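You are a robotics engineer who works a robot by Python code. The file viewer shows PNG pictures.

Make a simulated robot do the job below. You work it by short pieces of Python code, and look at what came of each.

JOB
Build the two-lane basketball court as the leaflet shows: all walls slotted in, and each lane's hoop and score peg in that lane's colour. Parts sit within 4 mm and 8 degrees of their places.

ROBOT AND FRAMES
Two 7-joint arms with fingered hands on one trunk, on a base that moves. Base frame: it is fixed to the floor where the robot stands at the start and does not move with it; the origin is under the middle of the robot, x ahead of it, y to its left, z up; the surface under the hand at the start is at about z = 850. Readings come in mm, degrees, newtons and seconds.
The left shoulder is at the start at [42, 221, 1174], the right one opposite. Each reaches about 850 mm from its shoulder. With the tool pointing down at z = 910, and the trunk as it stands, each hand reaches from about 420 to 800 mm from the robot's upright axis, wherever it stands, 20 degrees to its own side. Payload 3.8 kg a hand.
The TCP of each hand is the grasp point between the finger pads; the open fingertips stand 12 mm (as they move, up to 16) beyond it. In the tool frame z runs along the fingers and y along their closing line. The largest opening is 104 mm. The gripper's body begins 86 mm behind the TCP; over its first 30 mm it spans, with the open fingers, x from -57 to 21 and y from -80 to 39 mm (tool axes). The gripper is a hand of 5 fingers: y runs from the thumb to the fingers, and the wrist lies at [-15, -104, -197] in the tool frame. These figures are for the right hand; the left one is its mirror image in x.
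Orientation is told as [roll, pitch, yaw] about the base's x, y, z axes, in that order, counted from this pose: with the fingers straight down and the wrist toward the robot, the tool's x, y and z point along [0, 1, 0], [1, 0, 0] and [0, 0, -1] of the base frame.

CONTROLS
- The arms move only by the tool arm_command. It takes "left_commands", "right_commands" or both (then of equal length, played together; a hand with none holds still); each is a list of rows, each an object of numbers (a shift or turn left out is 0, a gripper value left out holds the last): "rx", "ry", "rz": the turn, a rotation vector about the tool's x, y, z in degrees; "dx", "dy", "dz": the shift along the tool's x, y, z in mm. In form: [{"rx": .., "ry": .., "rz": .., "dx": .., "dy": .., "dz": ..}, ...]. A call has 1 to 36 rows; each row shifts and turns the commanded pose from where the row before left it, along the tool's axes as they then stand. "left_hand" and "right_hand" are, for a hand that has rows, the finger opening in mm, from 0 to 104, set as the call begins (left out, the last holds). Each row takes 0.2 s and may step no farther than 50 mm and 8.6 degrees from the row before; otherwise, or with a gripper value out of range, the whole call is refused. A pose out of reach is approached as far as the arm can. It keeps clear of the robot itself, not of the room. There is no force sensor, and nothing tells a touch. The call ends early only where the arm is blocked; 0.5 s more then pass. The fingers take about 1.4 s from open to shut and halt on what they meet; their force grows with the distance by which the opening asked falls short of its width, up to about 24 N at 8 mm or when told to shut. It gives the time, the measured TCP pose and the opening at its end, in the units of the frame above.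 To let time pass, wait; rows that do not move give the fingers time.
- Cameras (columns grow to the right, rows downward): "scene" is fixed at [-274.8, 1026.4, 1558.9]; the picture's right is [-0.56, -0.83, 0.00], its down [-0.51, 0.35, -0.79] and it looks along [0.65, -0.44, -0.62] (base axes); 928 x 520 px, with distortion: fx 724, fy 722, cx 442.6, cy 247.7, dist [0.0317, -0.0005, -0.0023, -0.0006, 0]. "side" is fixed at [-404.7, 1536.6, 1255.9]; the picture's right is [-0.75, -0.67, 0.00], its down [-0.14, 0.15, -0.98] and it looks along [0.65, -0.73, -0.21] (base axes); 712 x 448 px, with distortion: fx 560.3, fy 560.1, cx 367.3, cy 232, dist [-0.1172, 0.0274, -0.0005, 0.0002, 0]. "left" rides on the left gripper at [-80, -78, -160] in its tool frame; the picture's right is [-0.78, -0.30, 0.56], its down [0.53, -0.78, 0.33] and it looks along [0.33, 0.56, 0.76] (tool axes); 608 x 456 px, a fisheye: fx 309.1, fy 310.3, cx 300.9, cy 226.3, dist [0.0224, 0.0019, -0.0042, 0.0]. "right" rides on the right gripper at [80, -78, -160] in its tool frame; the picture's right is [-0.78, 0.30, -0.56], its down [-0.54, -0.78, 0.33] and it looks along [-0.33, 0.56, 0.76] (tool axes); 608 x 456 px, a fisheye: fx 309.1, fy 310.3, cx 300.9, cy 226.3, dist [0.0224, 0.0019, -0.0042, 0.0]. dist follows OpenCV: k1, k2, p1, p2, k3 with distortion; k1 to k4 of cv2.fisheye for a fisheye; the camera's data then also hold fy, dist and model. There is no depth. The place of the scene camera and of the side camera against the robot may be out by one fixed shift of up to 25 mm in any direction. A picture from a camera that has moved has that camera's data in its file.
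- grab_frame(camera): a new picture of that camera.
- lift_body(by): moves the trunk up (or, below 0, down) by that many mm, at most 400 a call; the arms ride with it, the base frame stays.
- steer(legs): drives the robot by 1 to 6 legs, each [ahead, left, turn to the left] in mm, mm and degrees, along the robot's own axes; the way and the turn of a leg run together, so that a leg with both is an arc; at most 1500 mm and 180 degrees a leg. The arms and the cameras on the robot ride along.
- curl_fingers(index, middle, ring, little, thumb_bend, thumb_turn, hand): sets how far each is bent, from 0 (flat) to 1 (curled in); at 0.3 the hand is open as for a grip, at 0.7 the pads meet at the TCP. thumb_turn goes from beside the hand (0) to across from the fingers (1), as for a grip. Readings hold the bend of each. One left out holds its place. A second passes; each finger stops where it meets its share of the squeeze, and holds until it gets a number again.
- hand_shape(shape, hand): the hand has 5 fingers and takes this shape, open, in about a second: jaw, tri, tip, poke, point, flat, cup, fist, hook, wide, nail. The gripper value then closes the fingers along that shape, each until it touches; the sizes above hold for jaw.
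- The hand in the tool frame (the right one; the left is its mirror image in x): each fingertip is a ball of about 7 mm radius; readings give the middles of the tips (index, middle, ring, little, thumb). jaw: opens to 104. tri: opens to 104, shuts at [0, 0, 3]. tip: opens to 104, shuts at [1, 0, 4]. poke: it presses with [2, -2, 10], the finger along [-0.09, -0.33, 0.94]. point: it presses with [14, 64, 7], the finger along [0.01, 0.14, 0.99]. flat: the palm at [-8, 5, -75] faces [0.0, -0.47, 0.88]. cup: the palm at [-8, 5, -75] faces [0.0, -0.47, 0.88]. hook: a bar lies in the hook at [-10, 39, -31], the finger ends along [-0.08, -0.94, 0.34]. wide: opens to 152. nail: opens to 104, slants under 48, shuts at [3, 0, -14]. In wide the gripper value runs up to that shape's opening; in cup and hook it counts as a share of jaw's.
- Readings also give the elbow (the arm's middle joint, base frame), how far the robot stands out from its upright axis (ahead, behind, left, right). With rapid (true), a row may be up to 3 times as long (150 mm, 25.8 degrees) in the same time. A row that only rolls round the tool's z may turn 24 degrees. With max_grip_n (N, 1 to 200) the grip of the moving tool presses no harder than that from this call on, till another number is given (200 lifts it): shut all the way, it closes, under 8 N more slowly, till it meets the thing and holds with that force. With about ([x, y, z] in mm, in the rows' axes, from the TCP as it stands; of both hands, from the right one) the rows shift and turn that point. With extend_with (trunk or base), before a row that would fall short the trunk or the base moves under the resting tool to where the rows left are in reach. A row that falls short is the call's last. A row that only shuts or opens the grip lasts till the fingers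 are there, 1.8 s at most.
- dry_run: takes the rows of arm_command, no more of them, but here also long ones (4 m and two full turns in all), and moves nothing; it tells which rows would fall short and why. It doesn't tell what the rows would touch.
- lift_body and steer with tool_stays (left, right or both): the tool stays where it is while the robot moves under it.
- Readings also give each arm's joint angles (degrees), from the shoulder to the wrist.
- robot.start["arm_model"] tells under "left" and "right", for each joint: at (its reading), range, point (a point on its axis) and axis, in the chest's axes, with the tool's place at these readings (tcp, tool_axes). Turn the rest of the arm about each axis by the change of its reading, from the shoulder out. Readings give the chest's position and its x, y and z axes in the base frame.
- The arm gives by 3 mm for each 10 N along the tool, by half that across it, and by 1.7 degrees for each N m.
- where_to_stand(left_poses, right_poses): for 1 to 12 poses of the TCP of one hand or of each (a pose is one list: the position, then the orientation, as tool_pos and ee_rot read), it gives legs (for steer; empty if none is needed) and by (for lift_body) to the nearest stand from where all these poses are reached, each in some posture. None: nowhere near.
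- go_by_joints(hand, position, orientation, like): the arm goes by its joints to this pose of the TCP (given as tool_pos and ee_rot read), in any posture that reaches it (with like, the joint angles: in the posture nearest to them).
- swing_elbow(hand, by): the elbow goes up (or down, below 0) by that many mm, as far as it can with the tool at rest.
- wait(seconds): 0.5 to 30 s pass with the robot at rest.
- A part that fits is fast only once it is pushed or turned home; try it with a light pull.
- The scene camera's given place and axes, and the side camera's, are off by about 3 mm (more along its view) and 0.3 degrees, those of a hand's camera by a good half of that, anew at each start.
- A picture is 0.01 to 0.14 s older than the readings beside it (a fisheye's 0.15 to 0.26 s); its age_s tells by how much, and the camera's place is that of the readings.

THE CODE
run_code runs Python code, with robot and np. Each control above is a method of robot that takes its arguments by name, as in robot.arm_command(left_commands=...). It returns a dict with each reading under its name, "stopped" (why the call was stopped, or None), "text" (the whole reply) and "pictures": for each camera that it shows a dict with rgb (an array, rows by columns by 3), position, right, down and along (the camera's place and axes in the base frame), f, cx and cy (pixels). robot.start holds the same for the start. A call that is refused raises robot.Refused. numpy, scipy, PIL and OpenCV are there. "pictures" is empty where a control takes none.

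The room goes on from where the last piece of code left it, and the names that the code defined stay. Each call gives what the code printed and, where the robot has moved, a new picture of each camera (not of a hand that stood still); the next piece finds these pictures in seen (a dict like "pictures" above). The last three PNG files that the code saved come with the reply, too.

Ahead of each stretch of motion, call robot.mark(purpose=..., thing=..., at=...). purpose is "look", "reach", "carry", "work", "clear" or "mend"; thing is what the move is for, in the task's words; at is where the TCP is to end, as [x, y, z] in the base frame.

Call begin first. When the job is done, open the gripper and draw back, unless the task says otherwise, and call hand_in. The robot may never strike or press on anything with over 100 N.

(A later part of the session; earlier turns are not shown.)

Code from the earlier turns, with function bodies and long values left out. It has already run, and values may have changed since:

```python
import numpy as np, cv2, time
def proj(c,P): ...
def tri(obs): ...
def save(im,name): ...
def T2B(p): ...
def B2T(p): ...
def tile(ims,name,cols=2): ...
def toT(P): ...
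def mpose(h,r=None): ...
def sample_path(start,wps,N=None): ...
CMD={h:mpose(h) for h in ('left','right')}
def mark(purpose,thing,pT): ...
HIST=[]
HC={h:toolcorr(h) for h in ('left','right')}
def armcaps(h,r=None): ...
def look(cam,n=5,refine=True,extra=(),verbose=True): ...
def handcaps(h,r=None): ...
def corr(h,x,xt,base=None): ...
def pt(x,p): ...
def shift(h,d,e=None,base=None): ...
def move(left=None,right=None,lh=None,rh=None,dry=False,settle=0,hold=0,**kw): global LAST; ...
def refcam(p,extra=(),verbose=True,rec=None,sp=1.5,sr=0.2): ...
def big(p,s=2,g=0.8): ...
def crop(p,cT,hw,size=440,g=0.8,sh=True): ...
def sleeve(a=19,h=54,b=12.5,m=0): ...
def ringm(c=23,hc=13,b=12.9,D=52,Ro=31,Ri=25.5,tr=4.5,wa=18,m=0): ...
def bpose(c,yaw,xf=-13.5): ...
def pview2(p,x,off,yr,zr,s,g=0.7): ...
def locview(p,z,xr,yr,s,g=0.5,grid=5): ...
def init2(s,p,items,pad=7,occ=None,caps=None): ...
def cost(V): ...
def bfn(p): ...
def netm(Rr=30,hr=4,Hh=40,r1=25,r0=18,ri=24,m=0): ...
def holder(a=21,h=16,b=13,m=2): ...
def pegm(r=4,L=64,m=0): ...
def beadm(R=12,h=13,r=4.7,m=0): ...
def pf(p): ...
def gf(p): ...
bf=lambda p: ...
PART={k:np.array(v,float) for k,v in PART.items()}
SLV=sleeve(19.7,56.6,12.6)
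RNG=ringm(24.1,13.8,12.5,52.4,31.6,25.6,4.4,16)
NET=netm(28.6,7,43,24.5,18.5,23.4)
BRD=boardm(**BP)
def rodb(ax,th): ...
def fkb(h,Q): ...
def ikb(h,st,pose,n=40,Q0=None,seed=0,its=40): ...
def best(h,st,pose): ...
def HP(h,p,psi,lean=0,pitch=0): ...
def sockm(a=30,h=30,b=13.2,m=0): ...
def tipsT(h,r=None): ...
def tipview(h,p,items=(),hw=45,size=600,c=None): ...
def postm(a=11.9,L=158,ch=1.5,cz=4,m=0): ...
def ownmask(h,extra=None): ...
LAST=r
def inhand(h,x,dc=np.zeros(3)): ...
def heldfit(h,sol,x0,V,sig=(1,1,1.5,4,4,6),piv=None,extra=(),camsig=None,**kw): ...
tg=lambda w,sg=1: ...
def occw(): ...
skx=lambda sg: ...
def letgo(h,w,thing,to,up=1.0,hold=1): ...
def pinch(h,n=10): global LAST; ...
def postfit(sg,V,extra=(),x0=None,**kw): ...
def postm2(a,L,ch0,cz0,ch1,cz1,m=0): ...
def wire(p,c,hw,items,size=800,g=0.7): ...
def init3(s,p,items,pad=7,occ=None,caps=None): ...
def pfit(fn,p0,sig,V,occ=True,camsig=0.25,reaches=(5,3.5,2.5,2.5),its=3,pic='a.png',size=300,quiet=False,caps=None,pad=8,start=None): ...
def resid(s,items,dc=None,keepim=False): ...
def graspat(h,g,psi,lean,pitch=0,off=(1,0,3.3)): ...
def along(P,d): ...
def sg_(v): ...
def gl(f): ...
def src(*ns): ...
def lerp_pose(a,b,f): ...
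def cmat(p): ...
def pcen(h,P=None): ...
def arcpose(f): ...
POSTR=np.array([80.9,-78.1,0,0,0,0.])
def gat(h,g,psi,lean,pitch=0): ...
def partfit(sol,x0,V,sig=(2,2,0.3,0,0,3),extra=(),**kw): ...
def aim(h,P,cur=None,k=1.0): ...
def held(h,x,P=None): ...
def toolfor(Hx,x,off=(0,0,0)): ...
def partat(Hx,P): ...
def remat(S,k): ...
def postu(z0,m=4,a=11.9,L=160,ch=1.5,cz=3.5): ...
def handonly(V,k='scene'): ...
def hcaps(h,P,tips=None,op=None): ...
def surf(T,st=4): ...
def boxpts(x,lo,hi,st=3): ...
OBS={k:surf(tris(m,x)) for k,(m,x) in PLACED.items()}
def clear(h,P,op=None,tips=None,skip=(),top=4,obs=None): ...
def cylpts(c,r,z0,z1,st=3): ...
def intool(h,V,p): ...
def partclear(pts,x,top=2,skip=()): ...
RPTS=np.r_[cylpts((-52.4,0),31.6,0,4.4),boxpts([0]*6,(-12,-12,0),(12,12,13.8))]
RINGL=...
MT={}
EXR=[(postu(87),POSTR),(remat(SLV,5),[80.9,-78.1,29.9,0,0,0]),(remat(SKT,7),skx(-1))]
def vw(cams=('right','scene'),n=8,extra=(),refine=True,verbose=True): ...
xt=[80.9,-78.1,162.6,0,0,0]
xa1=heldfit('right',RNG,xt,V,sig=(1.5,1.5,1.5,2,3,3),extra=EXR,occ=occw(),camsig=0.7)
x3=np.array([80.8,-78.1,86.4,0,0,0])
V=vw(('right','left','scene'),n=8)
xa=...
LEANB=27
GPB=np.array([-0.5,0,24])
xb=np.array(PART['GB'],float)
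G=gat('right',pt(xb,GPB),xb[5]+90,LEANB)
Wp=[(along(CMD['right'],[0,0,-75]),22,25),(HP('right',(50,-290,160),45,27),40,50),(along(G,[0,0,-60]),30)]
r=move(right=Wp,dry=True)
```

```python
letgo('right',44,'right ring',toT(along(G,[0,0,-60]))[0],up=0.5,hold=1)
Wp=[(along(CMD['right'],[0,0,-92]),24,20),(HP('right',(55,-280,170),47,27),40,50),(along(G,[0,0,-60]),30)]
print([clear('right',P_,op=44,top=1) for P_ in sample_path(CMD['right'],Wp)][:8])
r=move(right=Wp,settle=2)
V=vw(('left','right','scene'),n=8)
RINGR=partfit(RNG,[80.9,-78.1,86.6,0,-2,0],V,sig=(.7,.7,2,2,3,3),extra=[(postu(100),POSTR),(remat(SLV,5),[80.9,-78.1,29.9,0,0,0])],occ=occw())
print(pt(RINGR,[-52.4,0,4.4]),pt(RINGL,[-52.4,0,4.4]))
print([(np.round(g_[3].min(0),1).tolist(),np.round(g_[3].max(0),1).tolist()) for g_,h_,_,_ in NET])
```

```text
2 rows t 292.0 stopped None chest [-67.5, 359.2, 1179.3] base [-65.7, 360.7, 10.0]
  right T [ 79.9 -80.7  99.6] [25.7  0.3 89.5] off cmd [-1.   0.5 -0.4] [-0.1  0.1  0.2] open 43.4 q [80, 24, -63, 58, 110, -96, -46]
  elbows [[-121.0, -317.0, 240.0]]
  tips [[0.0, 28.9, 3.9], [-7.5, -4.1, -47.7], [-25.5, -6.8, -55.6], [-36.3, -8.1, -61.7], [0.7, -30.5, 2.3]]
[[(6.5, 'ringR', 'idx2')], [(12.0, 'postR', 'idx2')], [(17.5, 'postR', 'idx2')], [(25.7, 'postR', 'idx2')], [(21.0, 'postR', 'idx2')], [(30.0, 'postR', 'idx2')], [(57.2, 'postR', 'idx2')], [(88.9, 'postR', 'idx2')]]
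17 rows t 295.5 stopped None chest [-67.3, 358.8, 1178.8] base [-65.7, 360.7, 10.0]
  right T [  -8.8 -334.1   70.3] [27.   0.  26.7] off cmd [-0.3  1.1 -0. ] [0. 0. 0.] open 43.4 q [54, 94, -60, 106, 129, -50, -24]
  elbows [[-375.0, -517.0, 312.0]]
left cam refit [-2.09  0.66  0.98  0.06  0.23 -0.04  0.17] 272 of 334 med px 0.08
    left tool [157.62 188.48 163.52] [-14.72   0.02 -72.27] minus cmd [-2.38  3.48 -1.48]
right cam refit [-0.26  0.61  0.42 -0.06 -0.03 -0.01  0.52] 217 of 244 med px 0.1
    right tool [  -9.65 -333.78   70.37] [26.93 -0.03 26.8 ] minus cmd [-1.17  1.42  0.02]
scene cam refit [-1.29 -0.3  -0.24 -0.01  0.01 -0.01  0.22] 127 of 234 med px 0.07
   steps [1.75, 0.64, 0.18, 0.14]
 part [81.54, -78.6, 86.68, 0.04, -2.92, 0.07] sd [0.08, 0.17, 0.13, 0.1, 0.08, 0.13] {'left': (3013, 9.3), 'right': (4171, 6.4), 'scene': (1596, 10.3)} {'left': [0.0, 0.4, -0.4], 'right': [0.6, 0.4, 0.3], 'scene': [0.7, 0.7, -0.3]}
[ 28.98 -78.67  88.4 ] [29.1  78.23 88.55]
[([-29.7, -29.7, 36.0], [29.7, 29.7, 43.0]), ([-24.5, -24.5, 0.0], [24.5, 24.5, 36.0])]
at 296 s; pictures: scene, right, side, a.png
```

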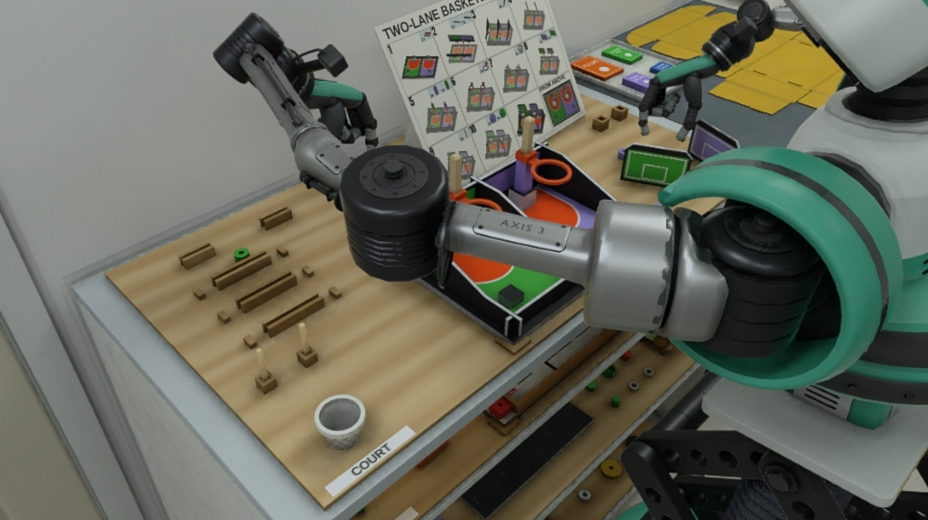

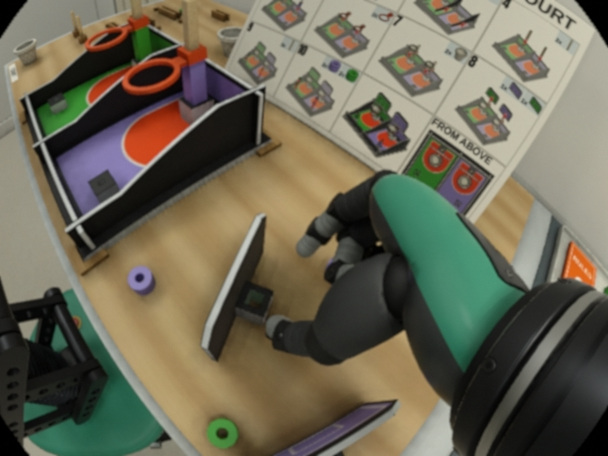

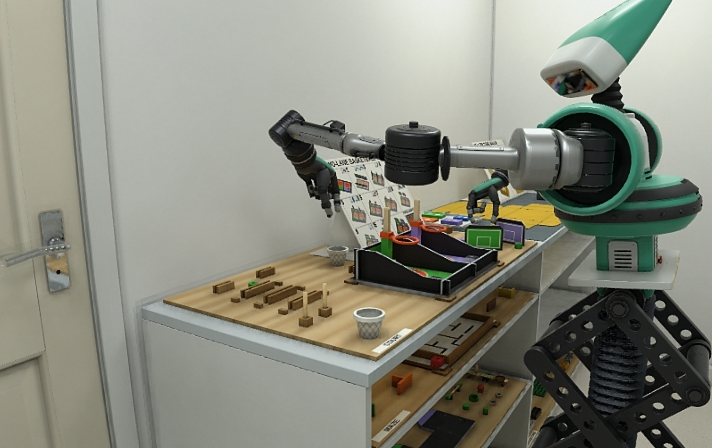

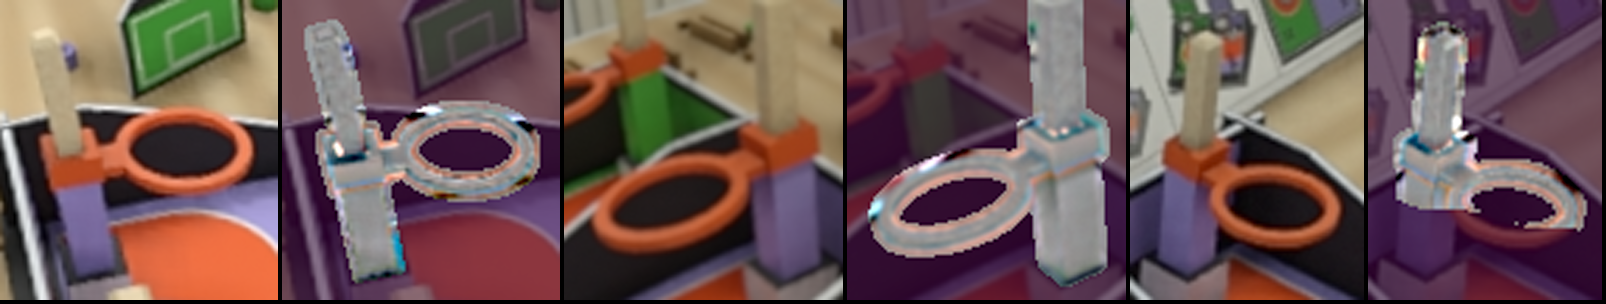

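```python
LEANN=-7
xn=np.array(PART['N1'],float); G=gat('left',pt(xn,[0,0,39.5])+[1,-1.5,1],5,LEANN)
print(clear('left',G,op=76,skip=('N1',)))
Wp=[(HP('left',(225,110,135),-25,2),35,40),(along(G,[0,0,-38]),25)]
print([clear('left',P_,op=76,top=1) for P_ in sample_path(CMD['left'],Wp)])
Hx=held('left',xn,G)
NPTS=np.r_[cylpts((0,0),28.6,36,43),cylpts((0,0),18.5,0,1),cylpts((0,0),21.5,18,19)]
W2=[(G,20),(toolfor(Hx,[240,62,25,0,0,0]),12,15),(toolfor(Hx,[190,45,150,0,0,-25]),30,40),(toolfor(Hx,[70,0,175,0,0,-80]),30,40),(toolfor(Hx,[22,-65,135,0,0,-122]),30,25),(toolfor(Hx,[28.8,-78.4,98,0,0,-127]),15)]
for P_ in sample_path(G,W2[1:]): x_=partat(Hx,P_); print(np.round(x_),clear('left',P_,op=57,top=2,skip=('N1',)),partclear(NPTS,x_,skip=('N1',)))
r=move(left=Wp+W2,dry=True)
```

```text
[(14.8, 'leaf', 'palm1'), (52.1, 'postL', 'wrist'), (65.6, 'sw2', 'th1'), (65.9, 'bw', 'th1')]
[[(97.1, 'sw1', 'idx2')], [(94.2, 'bw', 'th2')], [(87.5, 'sw1', 'th2')], [(81.3, 'sw1', 'th2')], [(77.2, 'sw1', 'th2')], [(75.0, 'sw1', 'th2')], [(73.9, 'leaf', 'idx2')], [(64.2, 'leaf', 'idx1')], [(54.5, 'leaf', 'idx1')], [(44.6, 'leaf', 'idx1')], [(32.2, 'leaf', 'idx1')], [(17.7, 'leaf', 'palm1')], [(10.9, 'leaf', 'palm1')]]
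[242.  59.  -4.   0.   0.  -0.] [(15.6, 'leaf', 'palm1'), (55.7, 'postL', 'wrist')] [(32.9, 'leaf'), (102.2, 'sw2')]
[241.  60.   8.   0.   0.  -0.] [(17.1, 'leaf', 'palm1'), (62.3, 'postL', 'wrist')] [(30.3, 'leaf'), (101.6, 'bw')]
[239.  61.  22.   0.   0.  -0.] [(18.5, 'leaf', 'palm1'), (70.4, 'postL', 'wrist')] [(27.3, 'leaf'), (99.8, 'bw')]
[231.  59.  46.   0.   0.  -4.] [(20.6, 'leaf', 'idx1'), (77.4, 'bw', 'th2')] [(21.8, 'leaf'), (92.9, 'bw')]
[221.  55.  73.   0.   0. -10.] [(20.3, 'leaf', 'idx1'), (74.4, 'postL', 'th1')] [(22.9, 'leaf'), (90.7, 'bw')]
[210.  52. 100.   0.   0. -15.] [(26.4, 'leaf', 'idx2'), (69.5, 'postL', 'th1')] [(32.4, 'leaf'), (86.4, 'bw')]
[199.  48. 125.   0.   0. -21.] [(35.4, 'leaf', 'idx2'), (68.9, 'postL', 'th2')] [(44.7, 'leaf'), (85.9, 'postL')]
[185.  43. 143.   0.   0. -27.] [(51.6, 'leaf', 'idx2'), (61.0, 'postL', 'th2')] [(60.0, 'leaf'), (75.8, 'postL')]
[170.  38. 152.   0.   0. -34.] [(54.3, 'postL', 'th2'), (68.8, 'leaf', 'idx2')] [(67.6, 'postL'), (74.4, 'leaf')]
[155.  32. 157.   0.   0. -41.] [(48.4, 'postL', 'th2'), (85.8, 'leaf', 'idx2')] [(59.8, 'postL'), (77.6, 'ringL')]
[141.  27. 160.   0.   0. -48.] [(44.2, 'postL', 'th2'), (94.5, 'ringL', 'th2')] [(51.9, 'postL'), (74.2, 'ringL')]
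[126.  21. 163.   0.   0. -54.] [(43.1, 'postL', 'th2'), (89.5, 'postR', 'idx2')] [(45.9, 'postL'), (73.4, 'ringL')]
[111.  16. 166.   0.   0. -61.] [(45.2, 'postL', 'th2'), (75.2, 'postR', 'idx2')] [(43.5, 'postL'), (72.8, 'postR')]
[ 97.  10. 169.   0.   0. -68.] [(49.2, 'postL', 'th2'), (63.6, 'postR', 'idx2')] [(45.5, 'postL'), (64.6, 'postR')]
[ 84.   3. 170.   0.   0. -75.] [(52.7, 'postL', 'th2'), (54.4, 'postR', 'idx2')] [(51.7, 'postL'), (57.3, 'postR')]
[ 72.  -5. 168.   0.   0. -82.] [(47.5, 'postR', 'idx2'), (56.7, 'postL', 'th2')] [(49.4, 'postR'), (59.2, 'postL')]
[ 62. -14. 165.   0.   0. -88.] [(41.2, 'postR', 'idx2'), (61.3, 'postL', 'th2')] [(41.6, 'postR'), (68.5, 'postL')]
[ 53. -23. 160.   0.   0. -95.] [(38.2, 'postR', 'idx2'), (66.7, 'postL', 'th2')] [(34.9, 'postR'), (66.0, 'ringR')]
[  45.  -34.  154.    0.    0. -102.] [(39.3, 'postR', 'idx2'), (73.5, 'postL', 'th2')] [(29.7, 'postR'), (58.2, 'ringR')]
[  37.  -44.  148.    0.    0. -109.] [(45.0, 'postR', 'idx2'), (82.0, 'postL', 'th2')] [(25.9, 'postR'), (51.5, 'ringR')]
[  30.  -55.  140.    0.    0. -115.] [(52.2, 'postR', 'idx2'), (81.1, 'ringR', 'idx2')] [(25.4, 'postR'), (45.8, 'ringR')]
[  26.  -64.  130.    0.    0. -121.] [(44.5, 'postR', 'th2'), (69.6, 'ringR', 'idx2')] [(21.9, 'postR'), (38.6, 'ringR')]
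[  25.  -71.  117.    0.    0. -124.] [(36.5, 'postR', 'th2'), (56.9, 'ringR', 'idx2')] [(20.9, 'postR'), (27.3, 'ringR')]
[  28.  -76.  104.    0.    0. -126.] [(30.2, 'postR', 'th2'), (43.6, 'ringR', 'idx2')] [(17.3, 'ringR'), (18.7, 'postR')]
[  29.  -78.   98.    0.    0. -127.] [(27.5, 'postR', 'th2'), (37.7, 'ringR', 'idx2')] [(14.6, 'ringR'), (17.5, 'postR')]
38 rows; every row is in reach
left fingertips at the last pose, as now bent (base frame): [[379.0, 341.0, 1025.0], [393.0, 372.0, 1077.0], [408.0, 370.0, 1088.0], [418.0, 367.0, 1095.0], [399.0, 398.0, 1026.0]]
at 296 s; pictures: scene, side
```

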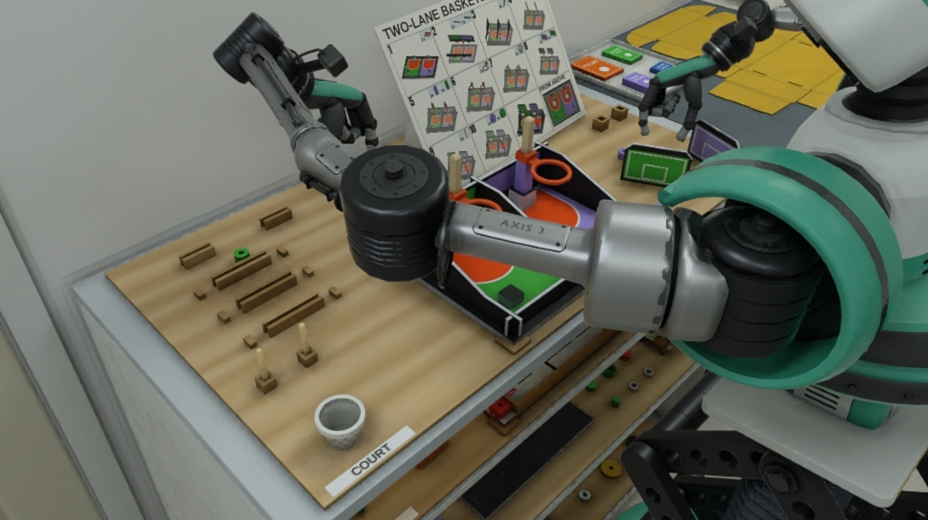

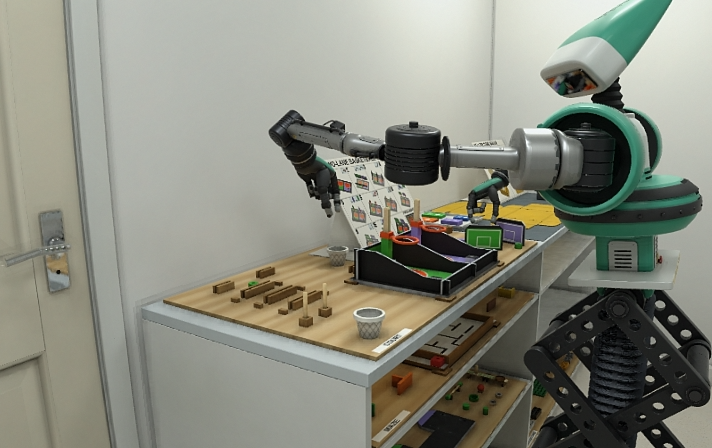

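```python
def dots(p,P,s=2,col=(255,0,255)):
    im=big(p,s).astype(np.uint8).copy()
    for q in proj(p,T2B(np.array(P,float))): cv2.circle(im,(int((q[0]+.5)*s),int((q[1]+.5)*s)),2,col,-1)
    return im
E_=np.array([np.array([178,5,-10])+b*np.array([149,10,265]) for b in np.linspace(0,1,30)])
tile([dots(V['left'],E_)[:600,100:900],dots(V['scene'],E_)[:600,500:1300]],'a.png',2)
print(B2T(tri([(V['left'],(111.5,97)),(V['scene'],(375,27))])[0]) if isinstance(tri([(V['left'],(111.5,97)),(V['scene'],(375,27))]),tuple) else B2T(tri([(V['left'],(111.5,97)),(V['scene'],(375,27))])))
```

```text
[337.93   2.29 250.03]
at 296 s; pictures: a.png
```

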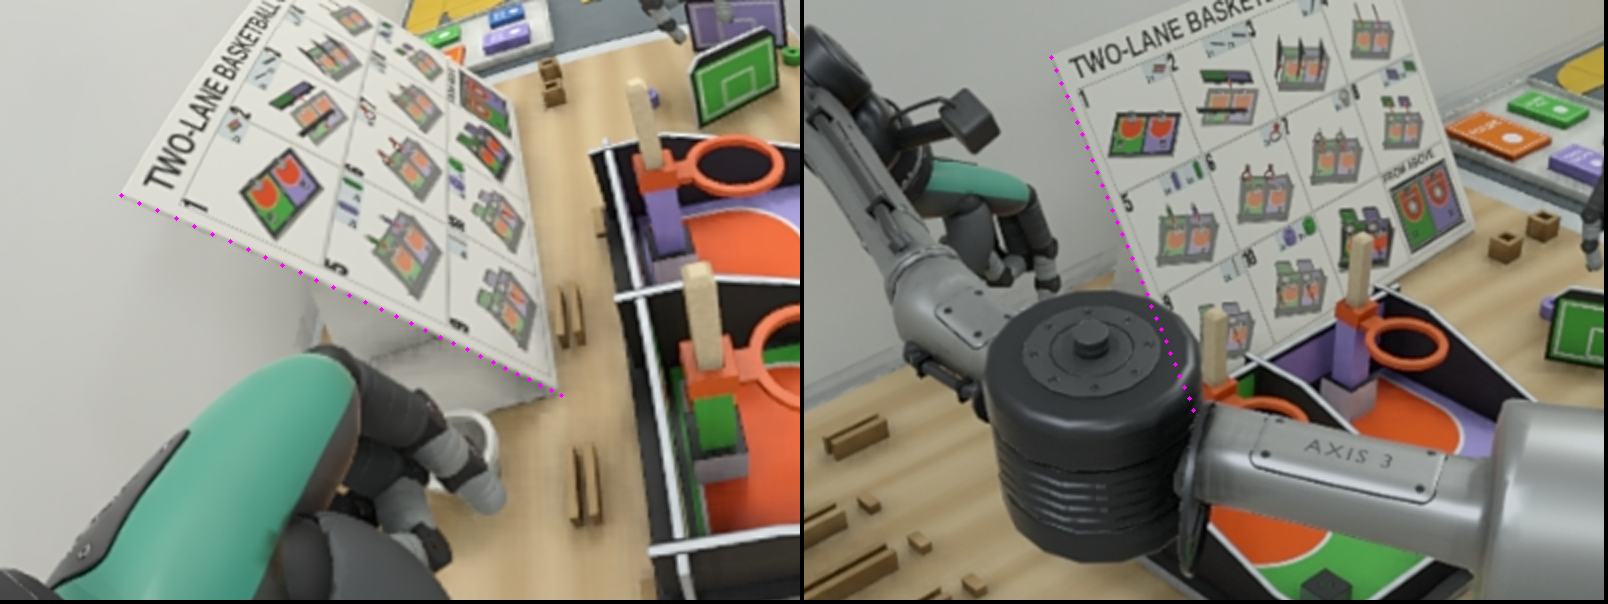

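```python
Wp=[(HP('left',(225,112,135),-25,2),35,40),(shift('left',[0,7,38],base=G),25)]
mark('reach','far net',toT(G)[0])
r=move(left=Wp,lh=76,settle=2); print(r['left_fingertips'])
V=vw(('left',),n=8,refine=False)
xn=partfit(NET,PART['N1'],V,sig=(2,2,1.5,0,0,0))
```

```text
15 rows t 298.6 stopped None chest [-66.5, 359.5, 1179.7] base [-65.8, 360.7, 10.0]
  left T [242.2  63.7  70.1] [ 7.  -0.4  4.8] off cmd [-1.1  0.4 -1.8] [-0.  -0.4 -0.2] open 76.0 q [104, 14, -110, 64, 68, -62, 64]
  elbows [[-102.0, 262.0, 339.0]]
[[-0.2, 44.5, 3.6], [9.5, -3.4, -47.1], [25.7, -7.4, -56.2], [36.5, -8.7, -62.6], [-0.1, -46.3, 3.2]]
    left tool [242.27  64.8   71.51] [ 6.95 -0.31  4.82] minus cmd [-1.04  1.42 -0.4 ]
   steps [2.34, 0.97, 0.09, 0.02]
 part [240.74, 59.08, -9.07, 0.0, 0.0, 0.0] sd [0.04, 0.06, 0.1, 0.0, 0.0, 0.0] {'left': (5496, 5.0)} {}
at 299 s; pictures: scene, left, side, a.png
```

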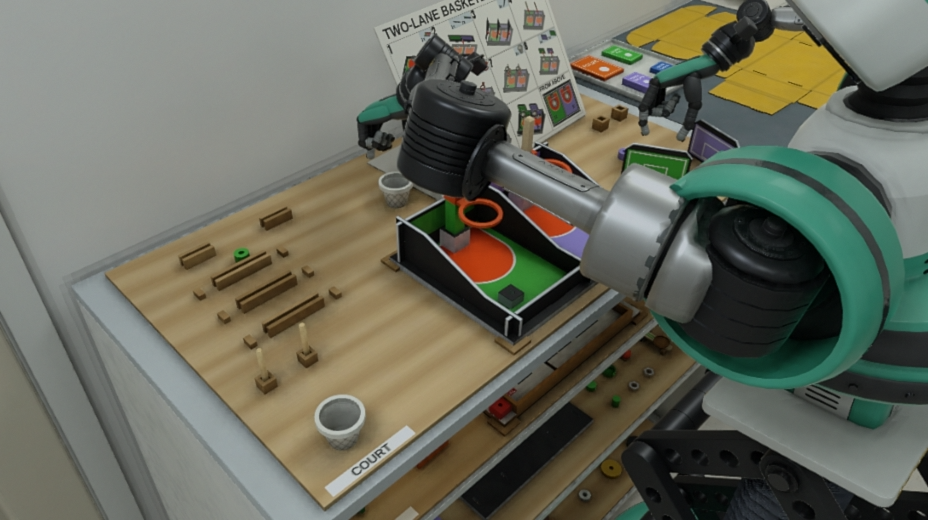

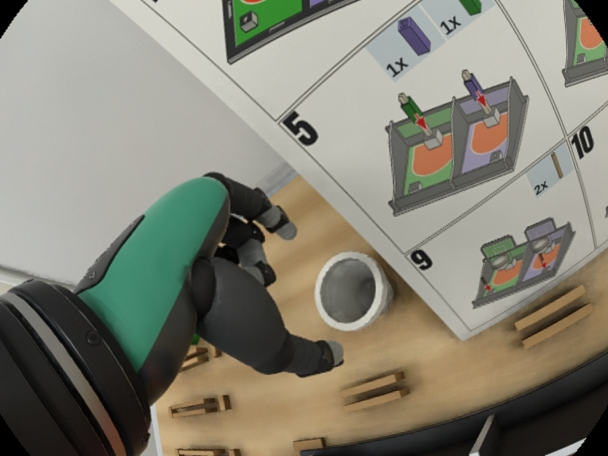

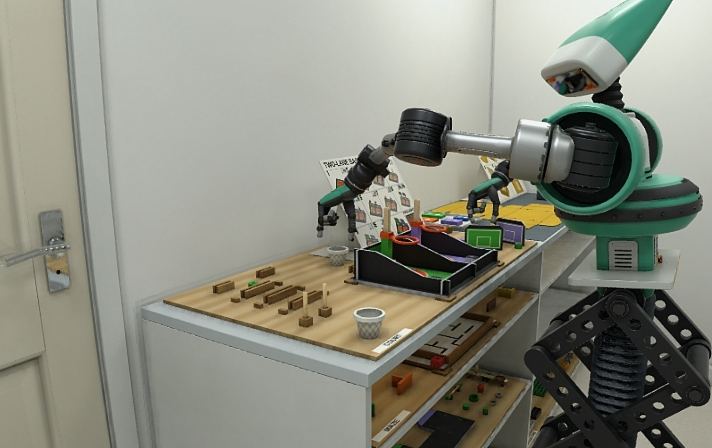

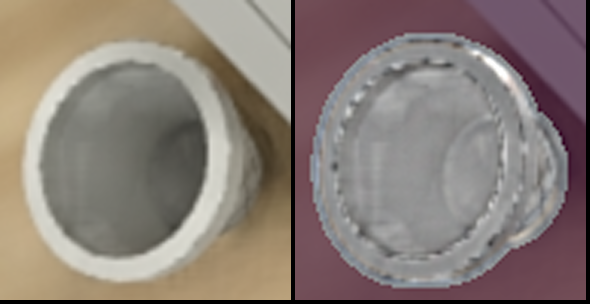

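```python
G=gat('left',pt(xn,[0,0,39.3]),5,LEANN)
r=move(left=[(aim('left',G,V['left']['tool']),14)],settle=2)
V=vw(('left',),n=6,refine=False)
xn=partfit(NET,xn,V,pic=None,sig=(2,2,1.5,0,0,0))
print('rim centre in tool',intool('left',V,pt(xn,[0,0,39.5])),LAST['left_fingertips'])
save(tipview('left',V['left'],[],hw=70),'a.png')
```

```text
6 rows t 299.9 stopped None chest [-66.2, 359.4, 1179.7] base [-65.7, 360.7, 10.0]
  left T [241.6  58.3  33.3] [7.1 0.5 4.8] off cmd [-0.2  0.7 -0.7] [ 0.1  0.2 -0.4] open 76.0 q [100, 12, -111, 62, 65, -60, 65]
  elbows [[-99.0, 255.0, 316.0]]
    left tool [240.13  59.    31.73] [7.16 0.46 4.94] minus cmd [-1.65  1.45 -2.31]
   steps [1.41, 1.04, 0.09, 0.14]
 part [240.52, 57.66, -10.16, 0.0, 0.0, 0.0] sd [0.06, 0.09, 0.14, 0.0, 0.0, 0.0] {'left': (6385, 5.0)} {}
rim centre in tool [-1.65  0.29  2.2 ] [[-0.2, 44.5, 3.6], [9.5, -3.4, -47.1], [25.7, -7.4, -56.2], [36.5, -8.7, -62.6], [-0.1, -46.3, 3.2]]
at 300 s; pictures: scene, left, side, a.png
```

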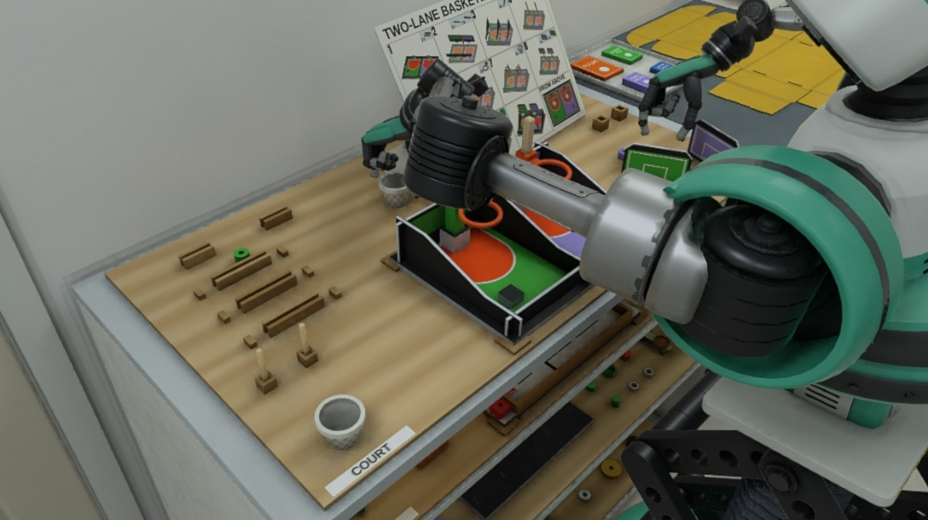

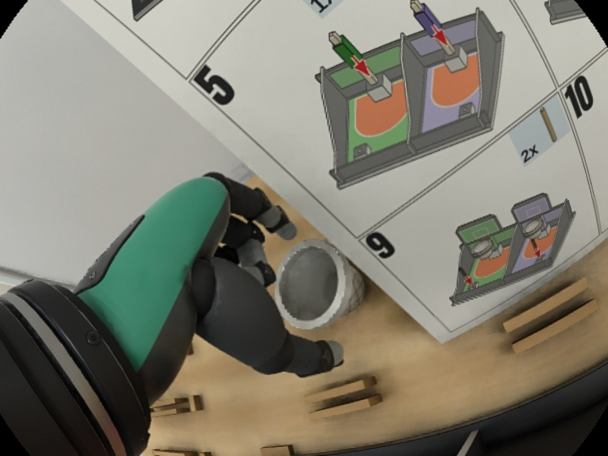

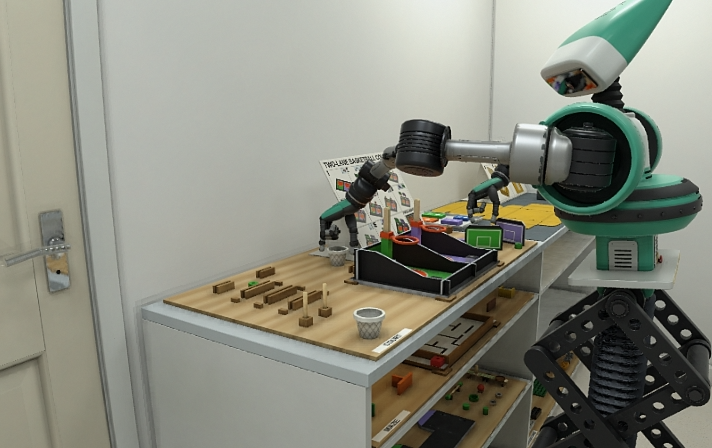

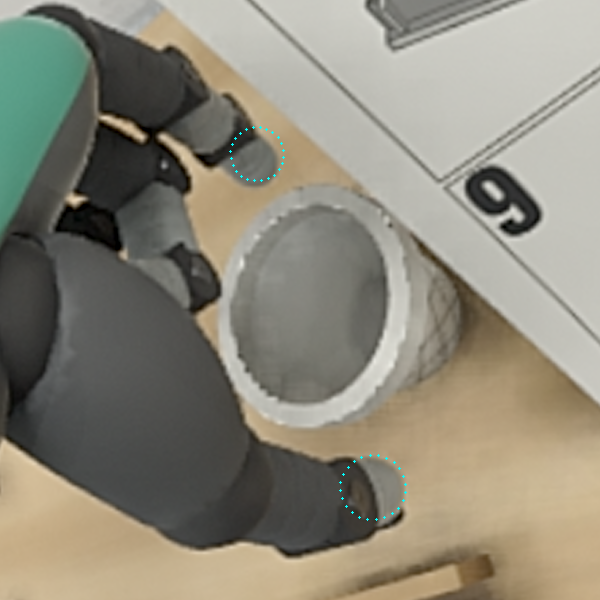

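```python
Hx=held('left',xn,V['left']['tool'])
r=pinch('left',5)
mark('carry','far net',(28.8,-78.4,100))
r=move(left=[(shift('left',[0,0,4]),3),(shift('left',[-1,3,22]),8)],settle=2); print(r['left_fingertips'],r['left_gripper_width'])
V=vw(('left',),n=6,refine=False)
xn2=heldfit('left',NET,partat(Hx,V['left']['tool']),V,sig=(2,2,2,4,4,0),pic='b.png')
print('rim centre in tool',intool('left',V,pt(xn2,[0,0,39.5])))
save(crop(V['left'],pt(xn2,[0,0,39.5]),70,size=600),'a.png')
```

```text
pinch t 301.4 open 51.5 [[0.2, 32.2, 3.7], [9.3, -4.5, -50.7], [25.6, -6.7, -57.9], [35.9, -8.5, -63.5], [-0.3, -33.4, 2.9]] None
7 rows t 303.0 stopped None chest [-66.2, 359.5, 1179.7] base [-65.7, 360.7, 10.0]
  left T [239.7  62.8  53.9] [7.  0.5 4.8] off cmd [-1.1  2.2 -2.1] [-0.   0.2 -0.4] open 51.6 q [102, 14, -110, 64, 66, -62, 64]
  elbows [[-99.0, 262.0, 326.0]]
[[0.2, 32.2, 3.7], [8.8, -2.5, -57.4], [25.0, -5.7, -64.2], [37.1, -6.8, -69.2], [0.7, -32.9, 3.2]] 51.6
    left tool [239.6   63.09  54.27] [7.07 0.38 4.73] minus cmd [-1.18  2.54 -1.77]
   steps [2.52, 1.47, 1.69, 0.45, 0.13]
 held [241.64, 63.4, 11.86, 1.04, -0.16, -0.21] d [1.54, 0.97, -0.5, 1.13, -0.08, 0.0] sd [0.08, 0.11, 0.18, 0.13, 0.16, 0.0] {'left': (5546, 4.5)} {}
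rim centre in tool [-0.92  1.91  2.82]
at 303 s; pictures: scene, left, side, b.png, a.png
```

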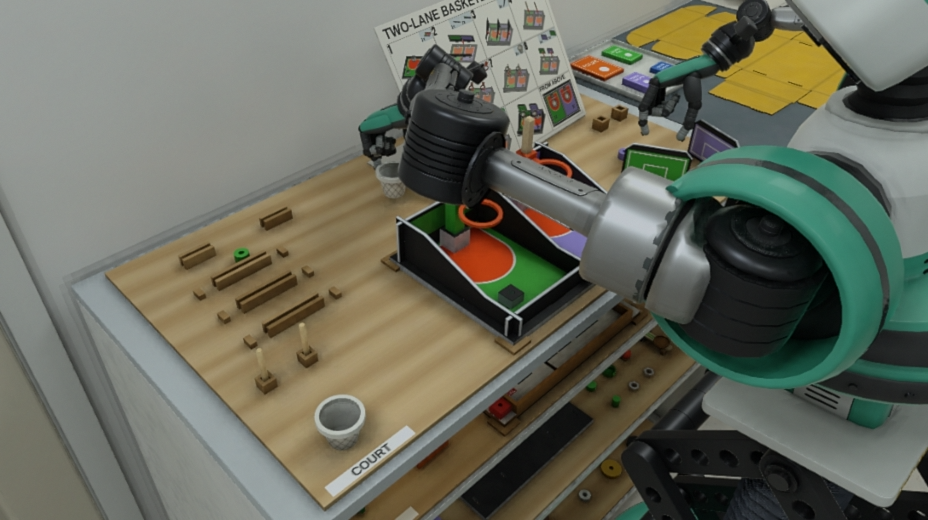

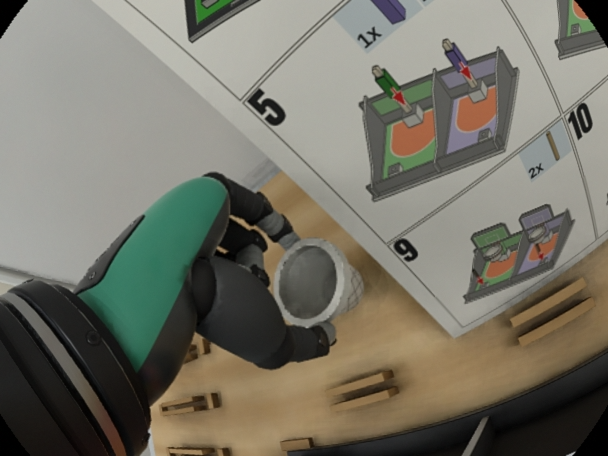

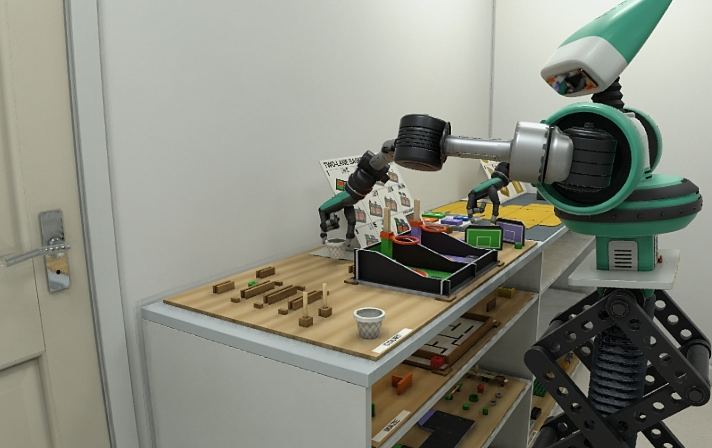

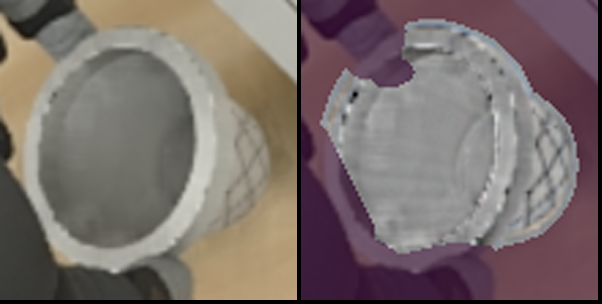

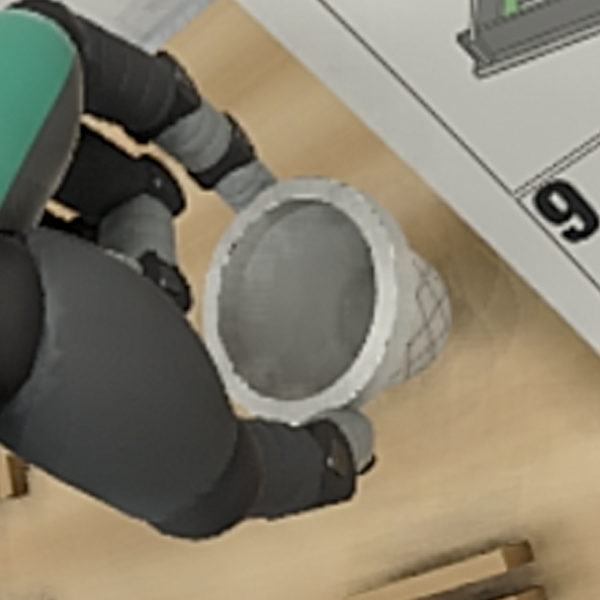

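```python
Hx=held('left',xn2,V['left']['tool']); oL=np.array([2,-4,1.6])
W2=[(toolfor(Hx,[238,64,30,0,0,0]),14,12),(toolfor(Hx,[188,48,150,0,0,-25]),28,40),(toolfor(Hx,[70,0,175,0,0,-80]),28,40),(toolfor(Hx,[22,-65,135,0,0,-122],oL),28,25),(toolfor(Hx,[28.8,-78.4,100,0,0,-127],oL),14,6),(toolfor(Hx,[28.8,-78.4,84,0,0,-127],oL),8)]
r=move(left=W2,settle=3); print(r['left_fingertips'],r['left_gripper_width'])
V=vw(('left','right','scene'),n=8)
x0=partat(Hx,V['left']['tool']); print(x0)
xa=heldfit('left',NET,x0,V,sig=(1.5,1.5,1.5,3,3,0),extra=[(remat(RNG,3),RINGR)],occ=occw(),camsig=0.5)
print('rim bottom centre',pt(xa,[0,0,36]),'ring',pt(RINGR,[-52.4,0,4.4]))
```

```text
28 rows t 308.7 stopped None chest [-66.6, 359.7, 1177.9] base [-65.7, 360.7, 10.0]
  left T [ 29.7 -79.2 126.5] [   6.1    0.6 -122.1] off cmd [-2.6  2.  -1.5] [ 0.1 -0.  -0. ] open 50.9 q [96, 18, -85, 80, 118, -72, -66]
  elbows [[-102.0, 282.0, 300.0]]
[[0.2, 32.2, 3.7], [8.8, -2.5, -57.4], [25.0, -5.7, -64.2], [37.1, -6.8, -69.2], [0.7, -32.9, 3.2]] 50.9
left cam refit [-0.47  2.13  0.39  0.23  0.03 -0.01 -0.02] 310 of 474 med px 0.12
    left tool [ 29.86 -76.76 125.79] [   6.06    0.86 -122.1 ] minus cmd [-2.46  4.38 -2.22]
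right cam refit [-0.42  0.37  0.19 -0.06 -0.07  0.04  0.54] 214 of 244 med px 0.09
    right tool [  -9.72 -334.04   70.57] [26.9  -0.05 26.89] minus cmd [-1.24  1.16  0.22]
scene cam refit [-1.33 -0.09 -0.22 -0.01  0.   -0.01  0.21] 126 of 234 med px 0.08
[  28.44  -77.89   83.37   -0.01    0.22 -127.03]
   steps [2.3, 0.24, 0.26, 0.1]
 held [27.99, -76.22, 84.31, -0.28, 0.08, -127.03] d [-0.24, 1.64, 0.93, 0.05, 0.31, 0.0] sd [0.05, 0.07, 0.1, 0.09, 0.11, 0.0] {'left': (7449, 5.6), 'right': (3551, 9.1), 'scene': (410, 6.7)} {'left': [0.1, 1.2, 0.3], 'right': [0.9, 0.3, 0.5]}
rim bottom centre [ 28.1  -76.36 120.31] ring [ 28.98 -78.67  88.4 ]
at 309 s; pictures: scene, left, side, a.png
```

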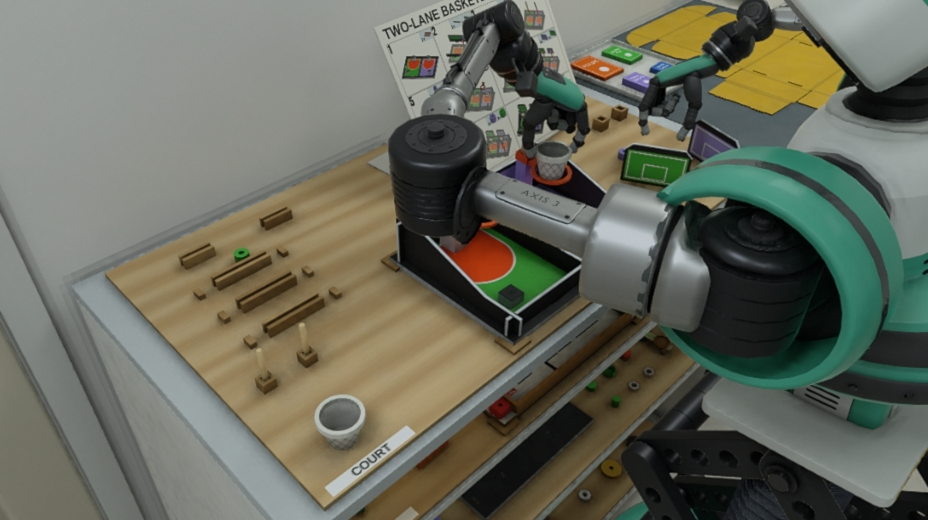

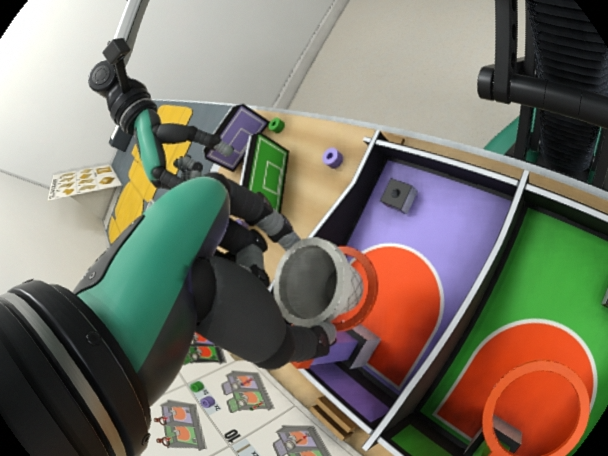

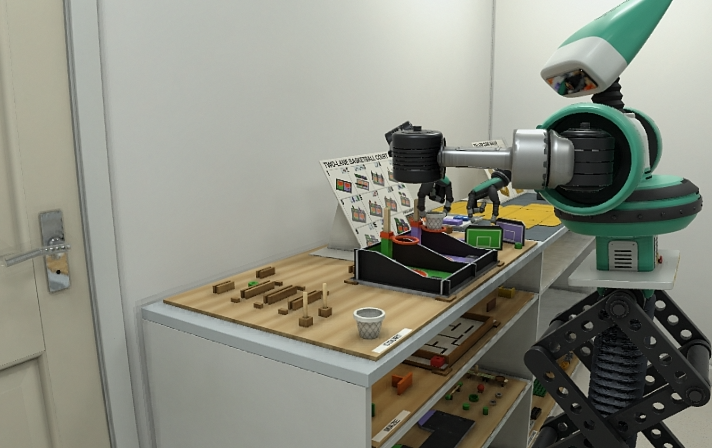

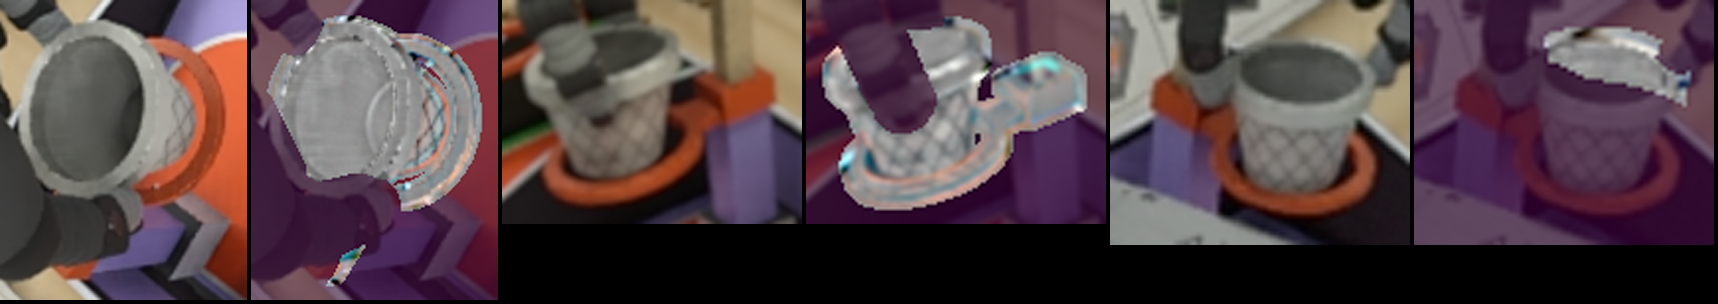

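```python
r=move(left=[(shift('left',[0.7,-1.7,-12]),7,4),(shift('left',[0.7,-1.7,-27]),6)],settle=2); print(r['left_fingertips'],r['left_gripper_width'])
V=handonly(vw(('left','right','scene'),n=8))
x0=xa+[0.7,-1.7,-27,0,0,0]
xa=heldfit('left',NET,x0,V,sig=(1.5,1.5,1.5,3,3,0),extra=[(remat(RNG,3),RINGR)],occ=occw(),camsig=0.5)
print('rim bottom centre',pt(xa,[0,0,36]),'ring',pt(RINGR,[-52.4,0,4.4]))
tile([crop(V[k],(35,-78,95),60,size=560) for k in('left','right','scene')],'b.png',3)
```

```text
8 rows t 310.4 stopped None chest [-66.4, 359.7, 1177.9] base [-65.7, 360.7, 10.0]
  left T [ 32.3 -80.9  98.4] [   6.1    0.6 -122.1] off cmd [-0.7  1.9 -2.6] [ 0.1 -0.  -0. ] open 50.9 q [93, 18, -86, 80, 116, -70, -68]
  elbows [[-103.0, 282.0, 286.0]]
[[0.2, 32.2, 3.7], [8.8, -2.5, -57.4], [25.0, -5.7, -64.2], [37.1, -6.8, -69.2], [0.7, -32.9, 3.2]] 50.9
left cam refit [-1.79  2.06 -0.37  0.17  0.06 -0.   -0.02] 295 of 473 med px 0.13
    left tool [ 30.66 -77.92  98.57] [   5.98    0.8  -122.07] minus cmd [-2.35  4.92 -2.45]
right cam refit [-0.38  0.48  0.12 -0.08 -0.04  0.04  0.52] 192 of 239 med px 0.09
    right tool [  -9.6  -334.     70.35] [26.91 -0.01 26.9 ] minus cmd [-1.11  1.2  -0.  ]
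scene cam refit [-1.36 -0.02 -0.16 -0.01  0.   -0.01  0.22] 141 of 234 med px 0.07
   steps [1.0, 0.71, 0.13, 0.04]
 held [28.66, -76.48, 57.05, -0.59, 0.44, -127.03] d [-0.01, 1.12, -0.29, 0.48, 0.03, 0.0] sd [0.07, 0.09, 0.11, 0.08, 0.12, 0.0] {'left': (6301, 5.4), 'right': (2670, 8.9), 'scene': (1565, 9.1)} {'left': [0.1, 1.1, -0.5], 'right': [0.4, -0.3, 1.1], 'scene': [0.4, 0.8, -0.3]}
rim bottom centre [ 28.79 -76.93  93.05] ring [ 28.98 -78.67  88.4 ]
at 310 s; pictures: scene, left, side, a.png, b.png
```

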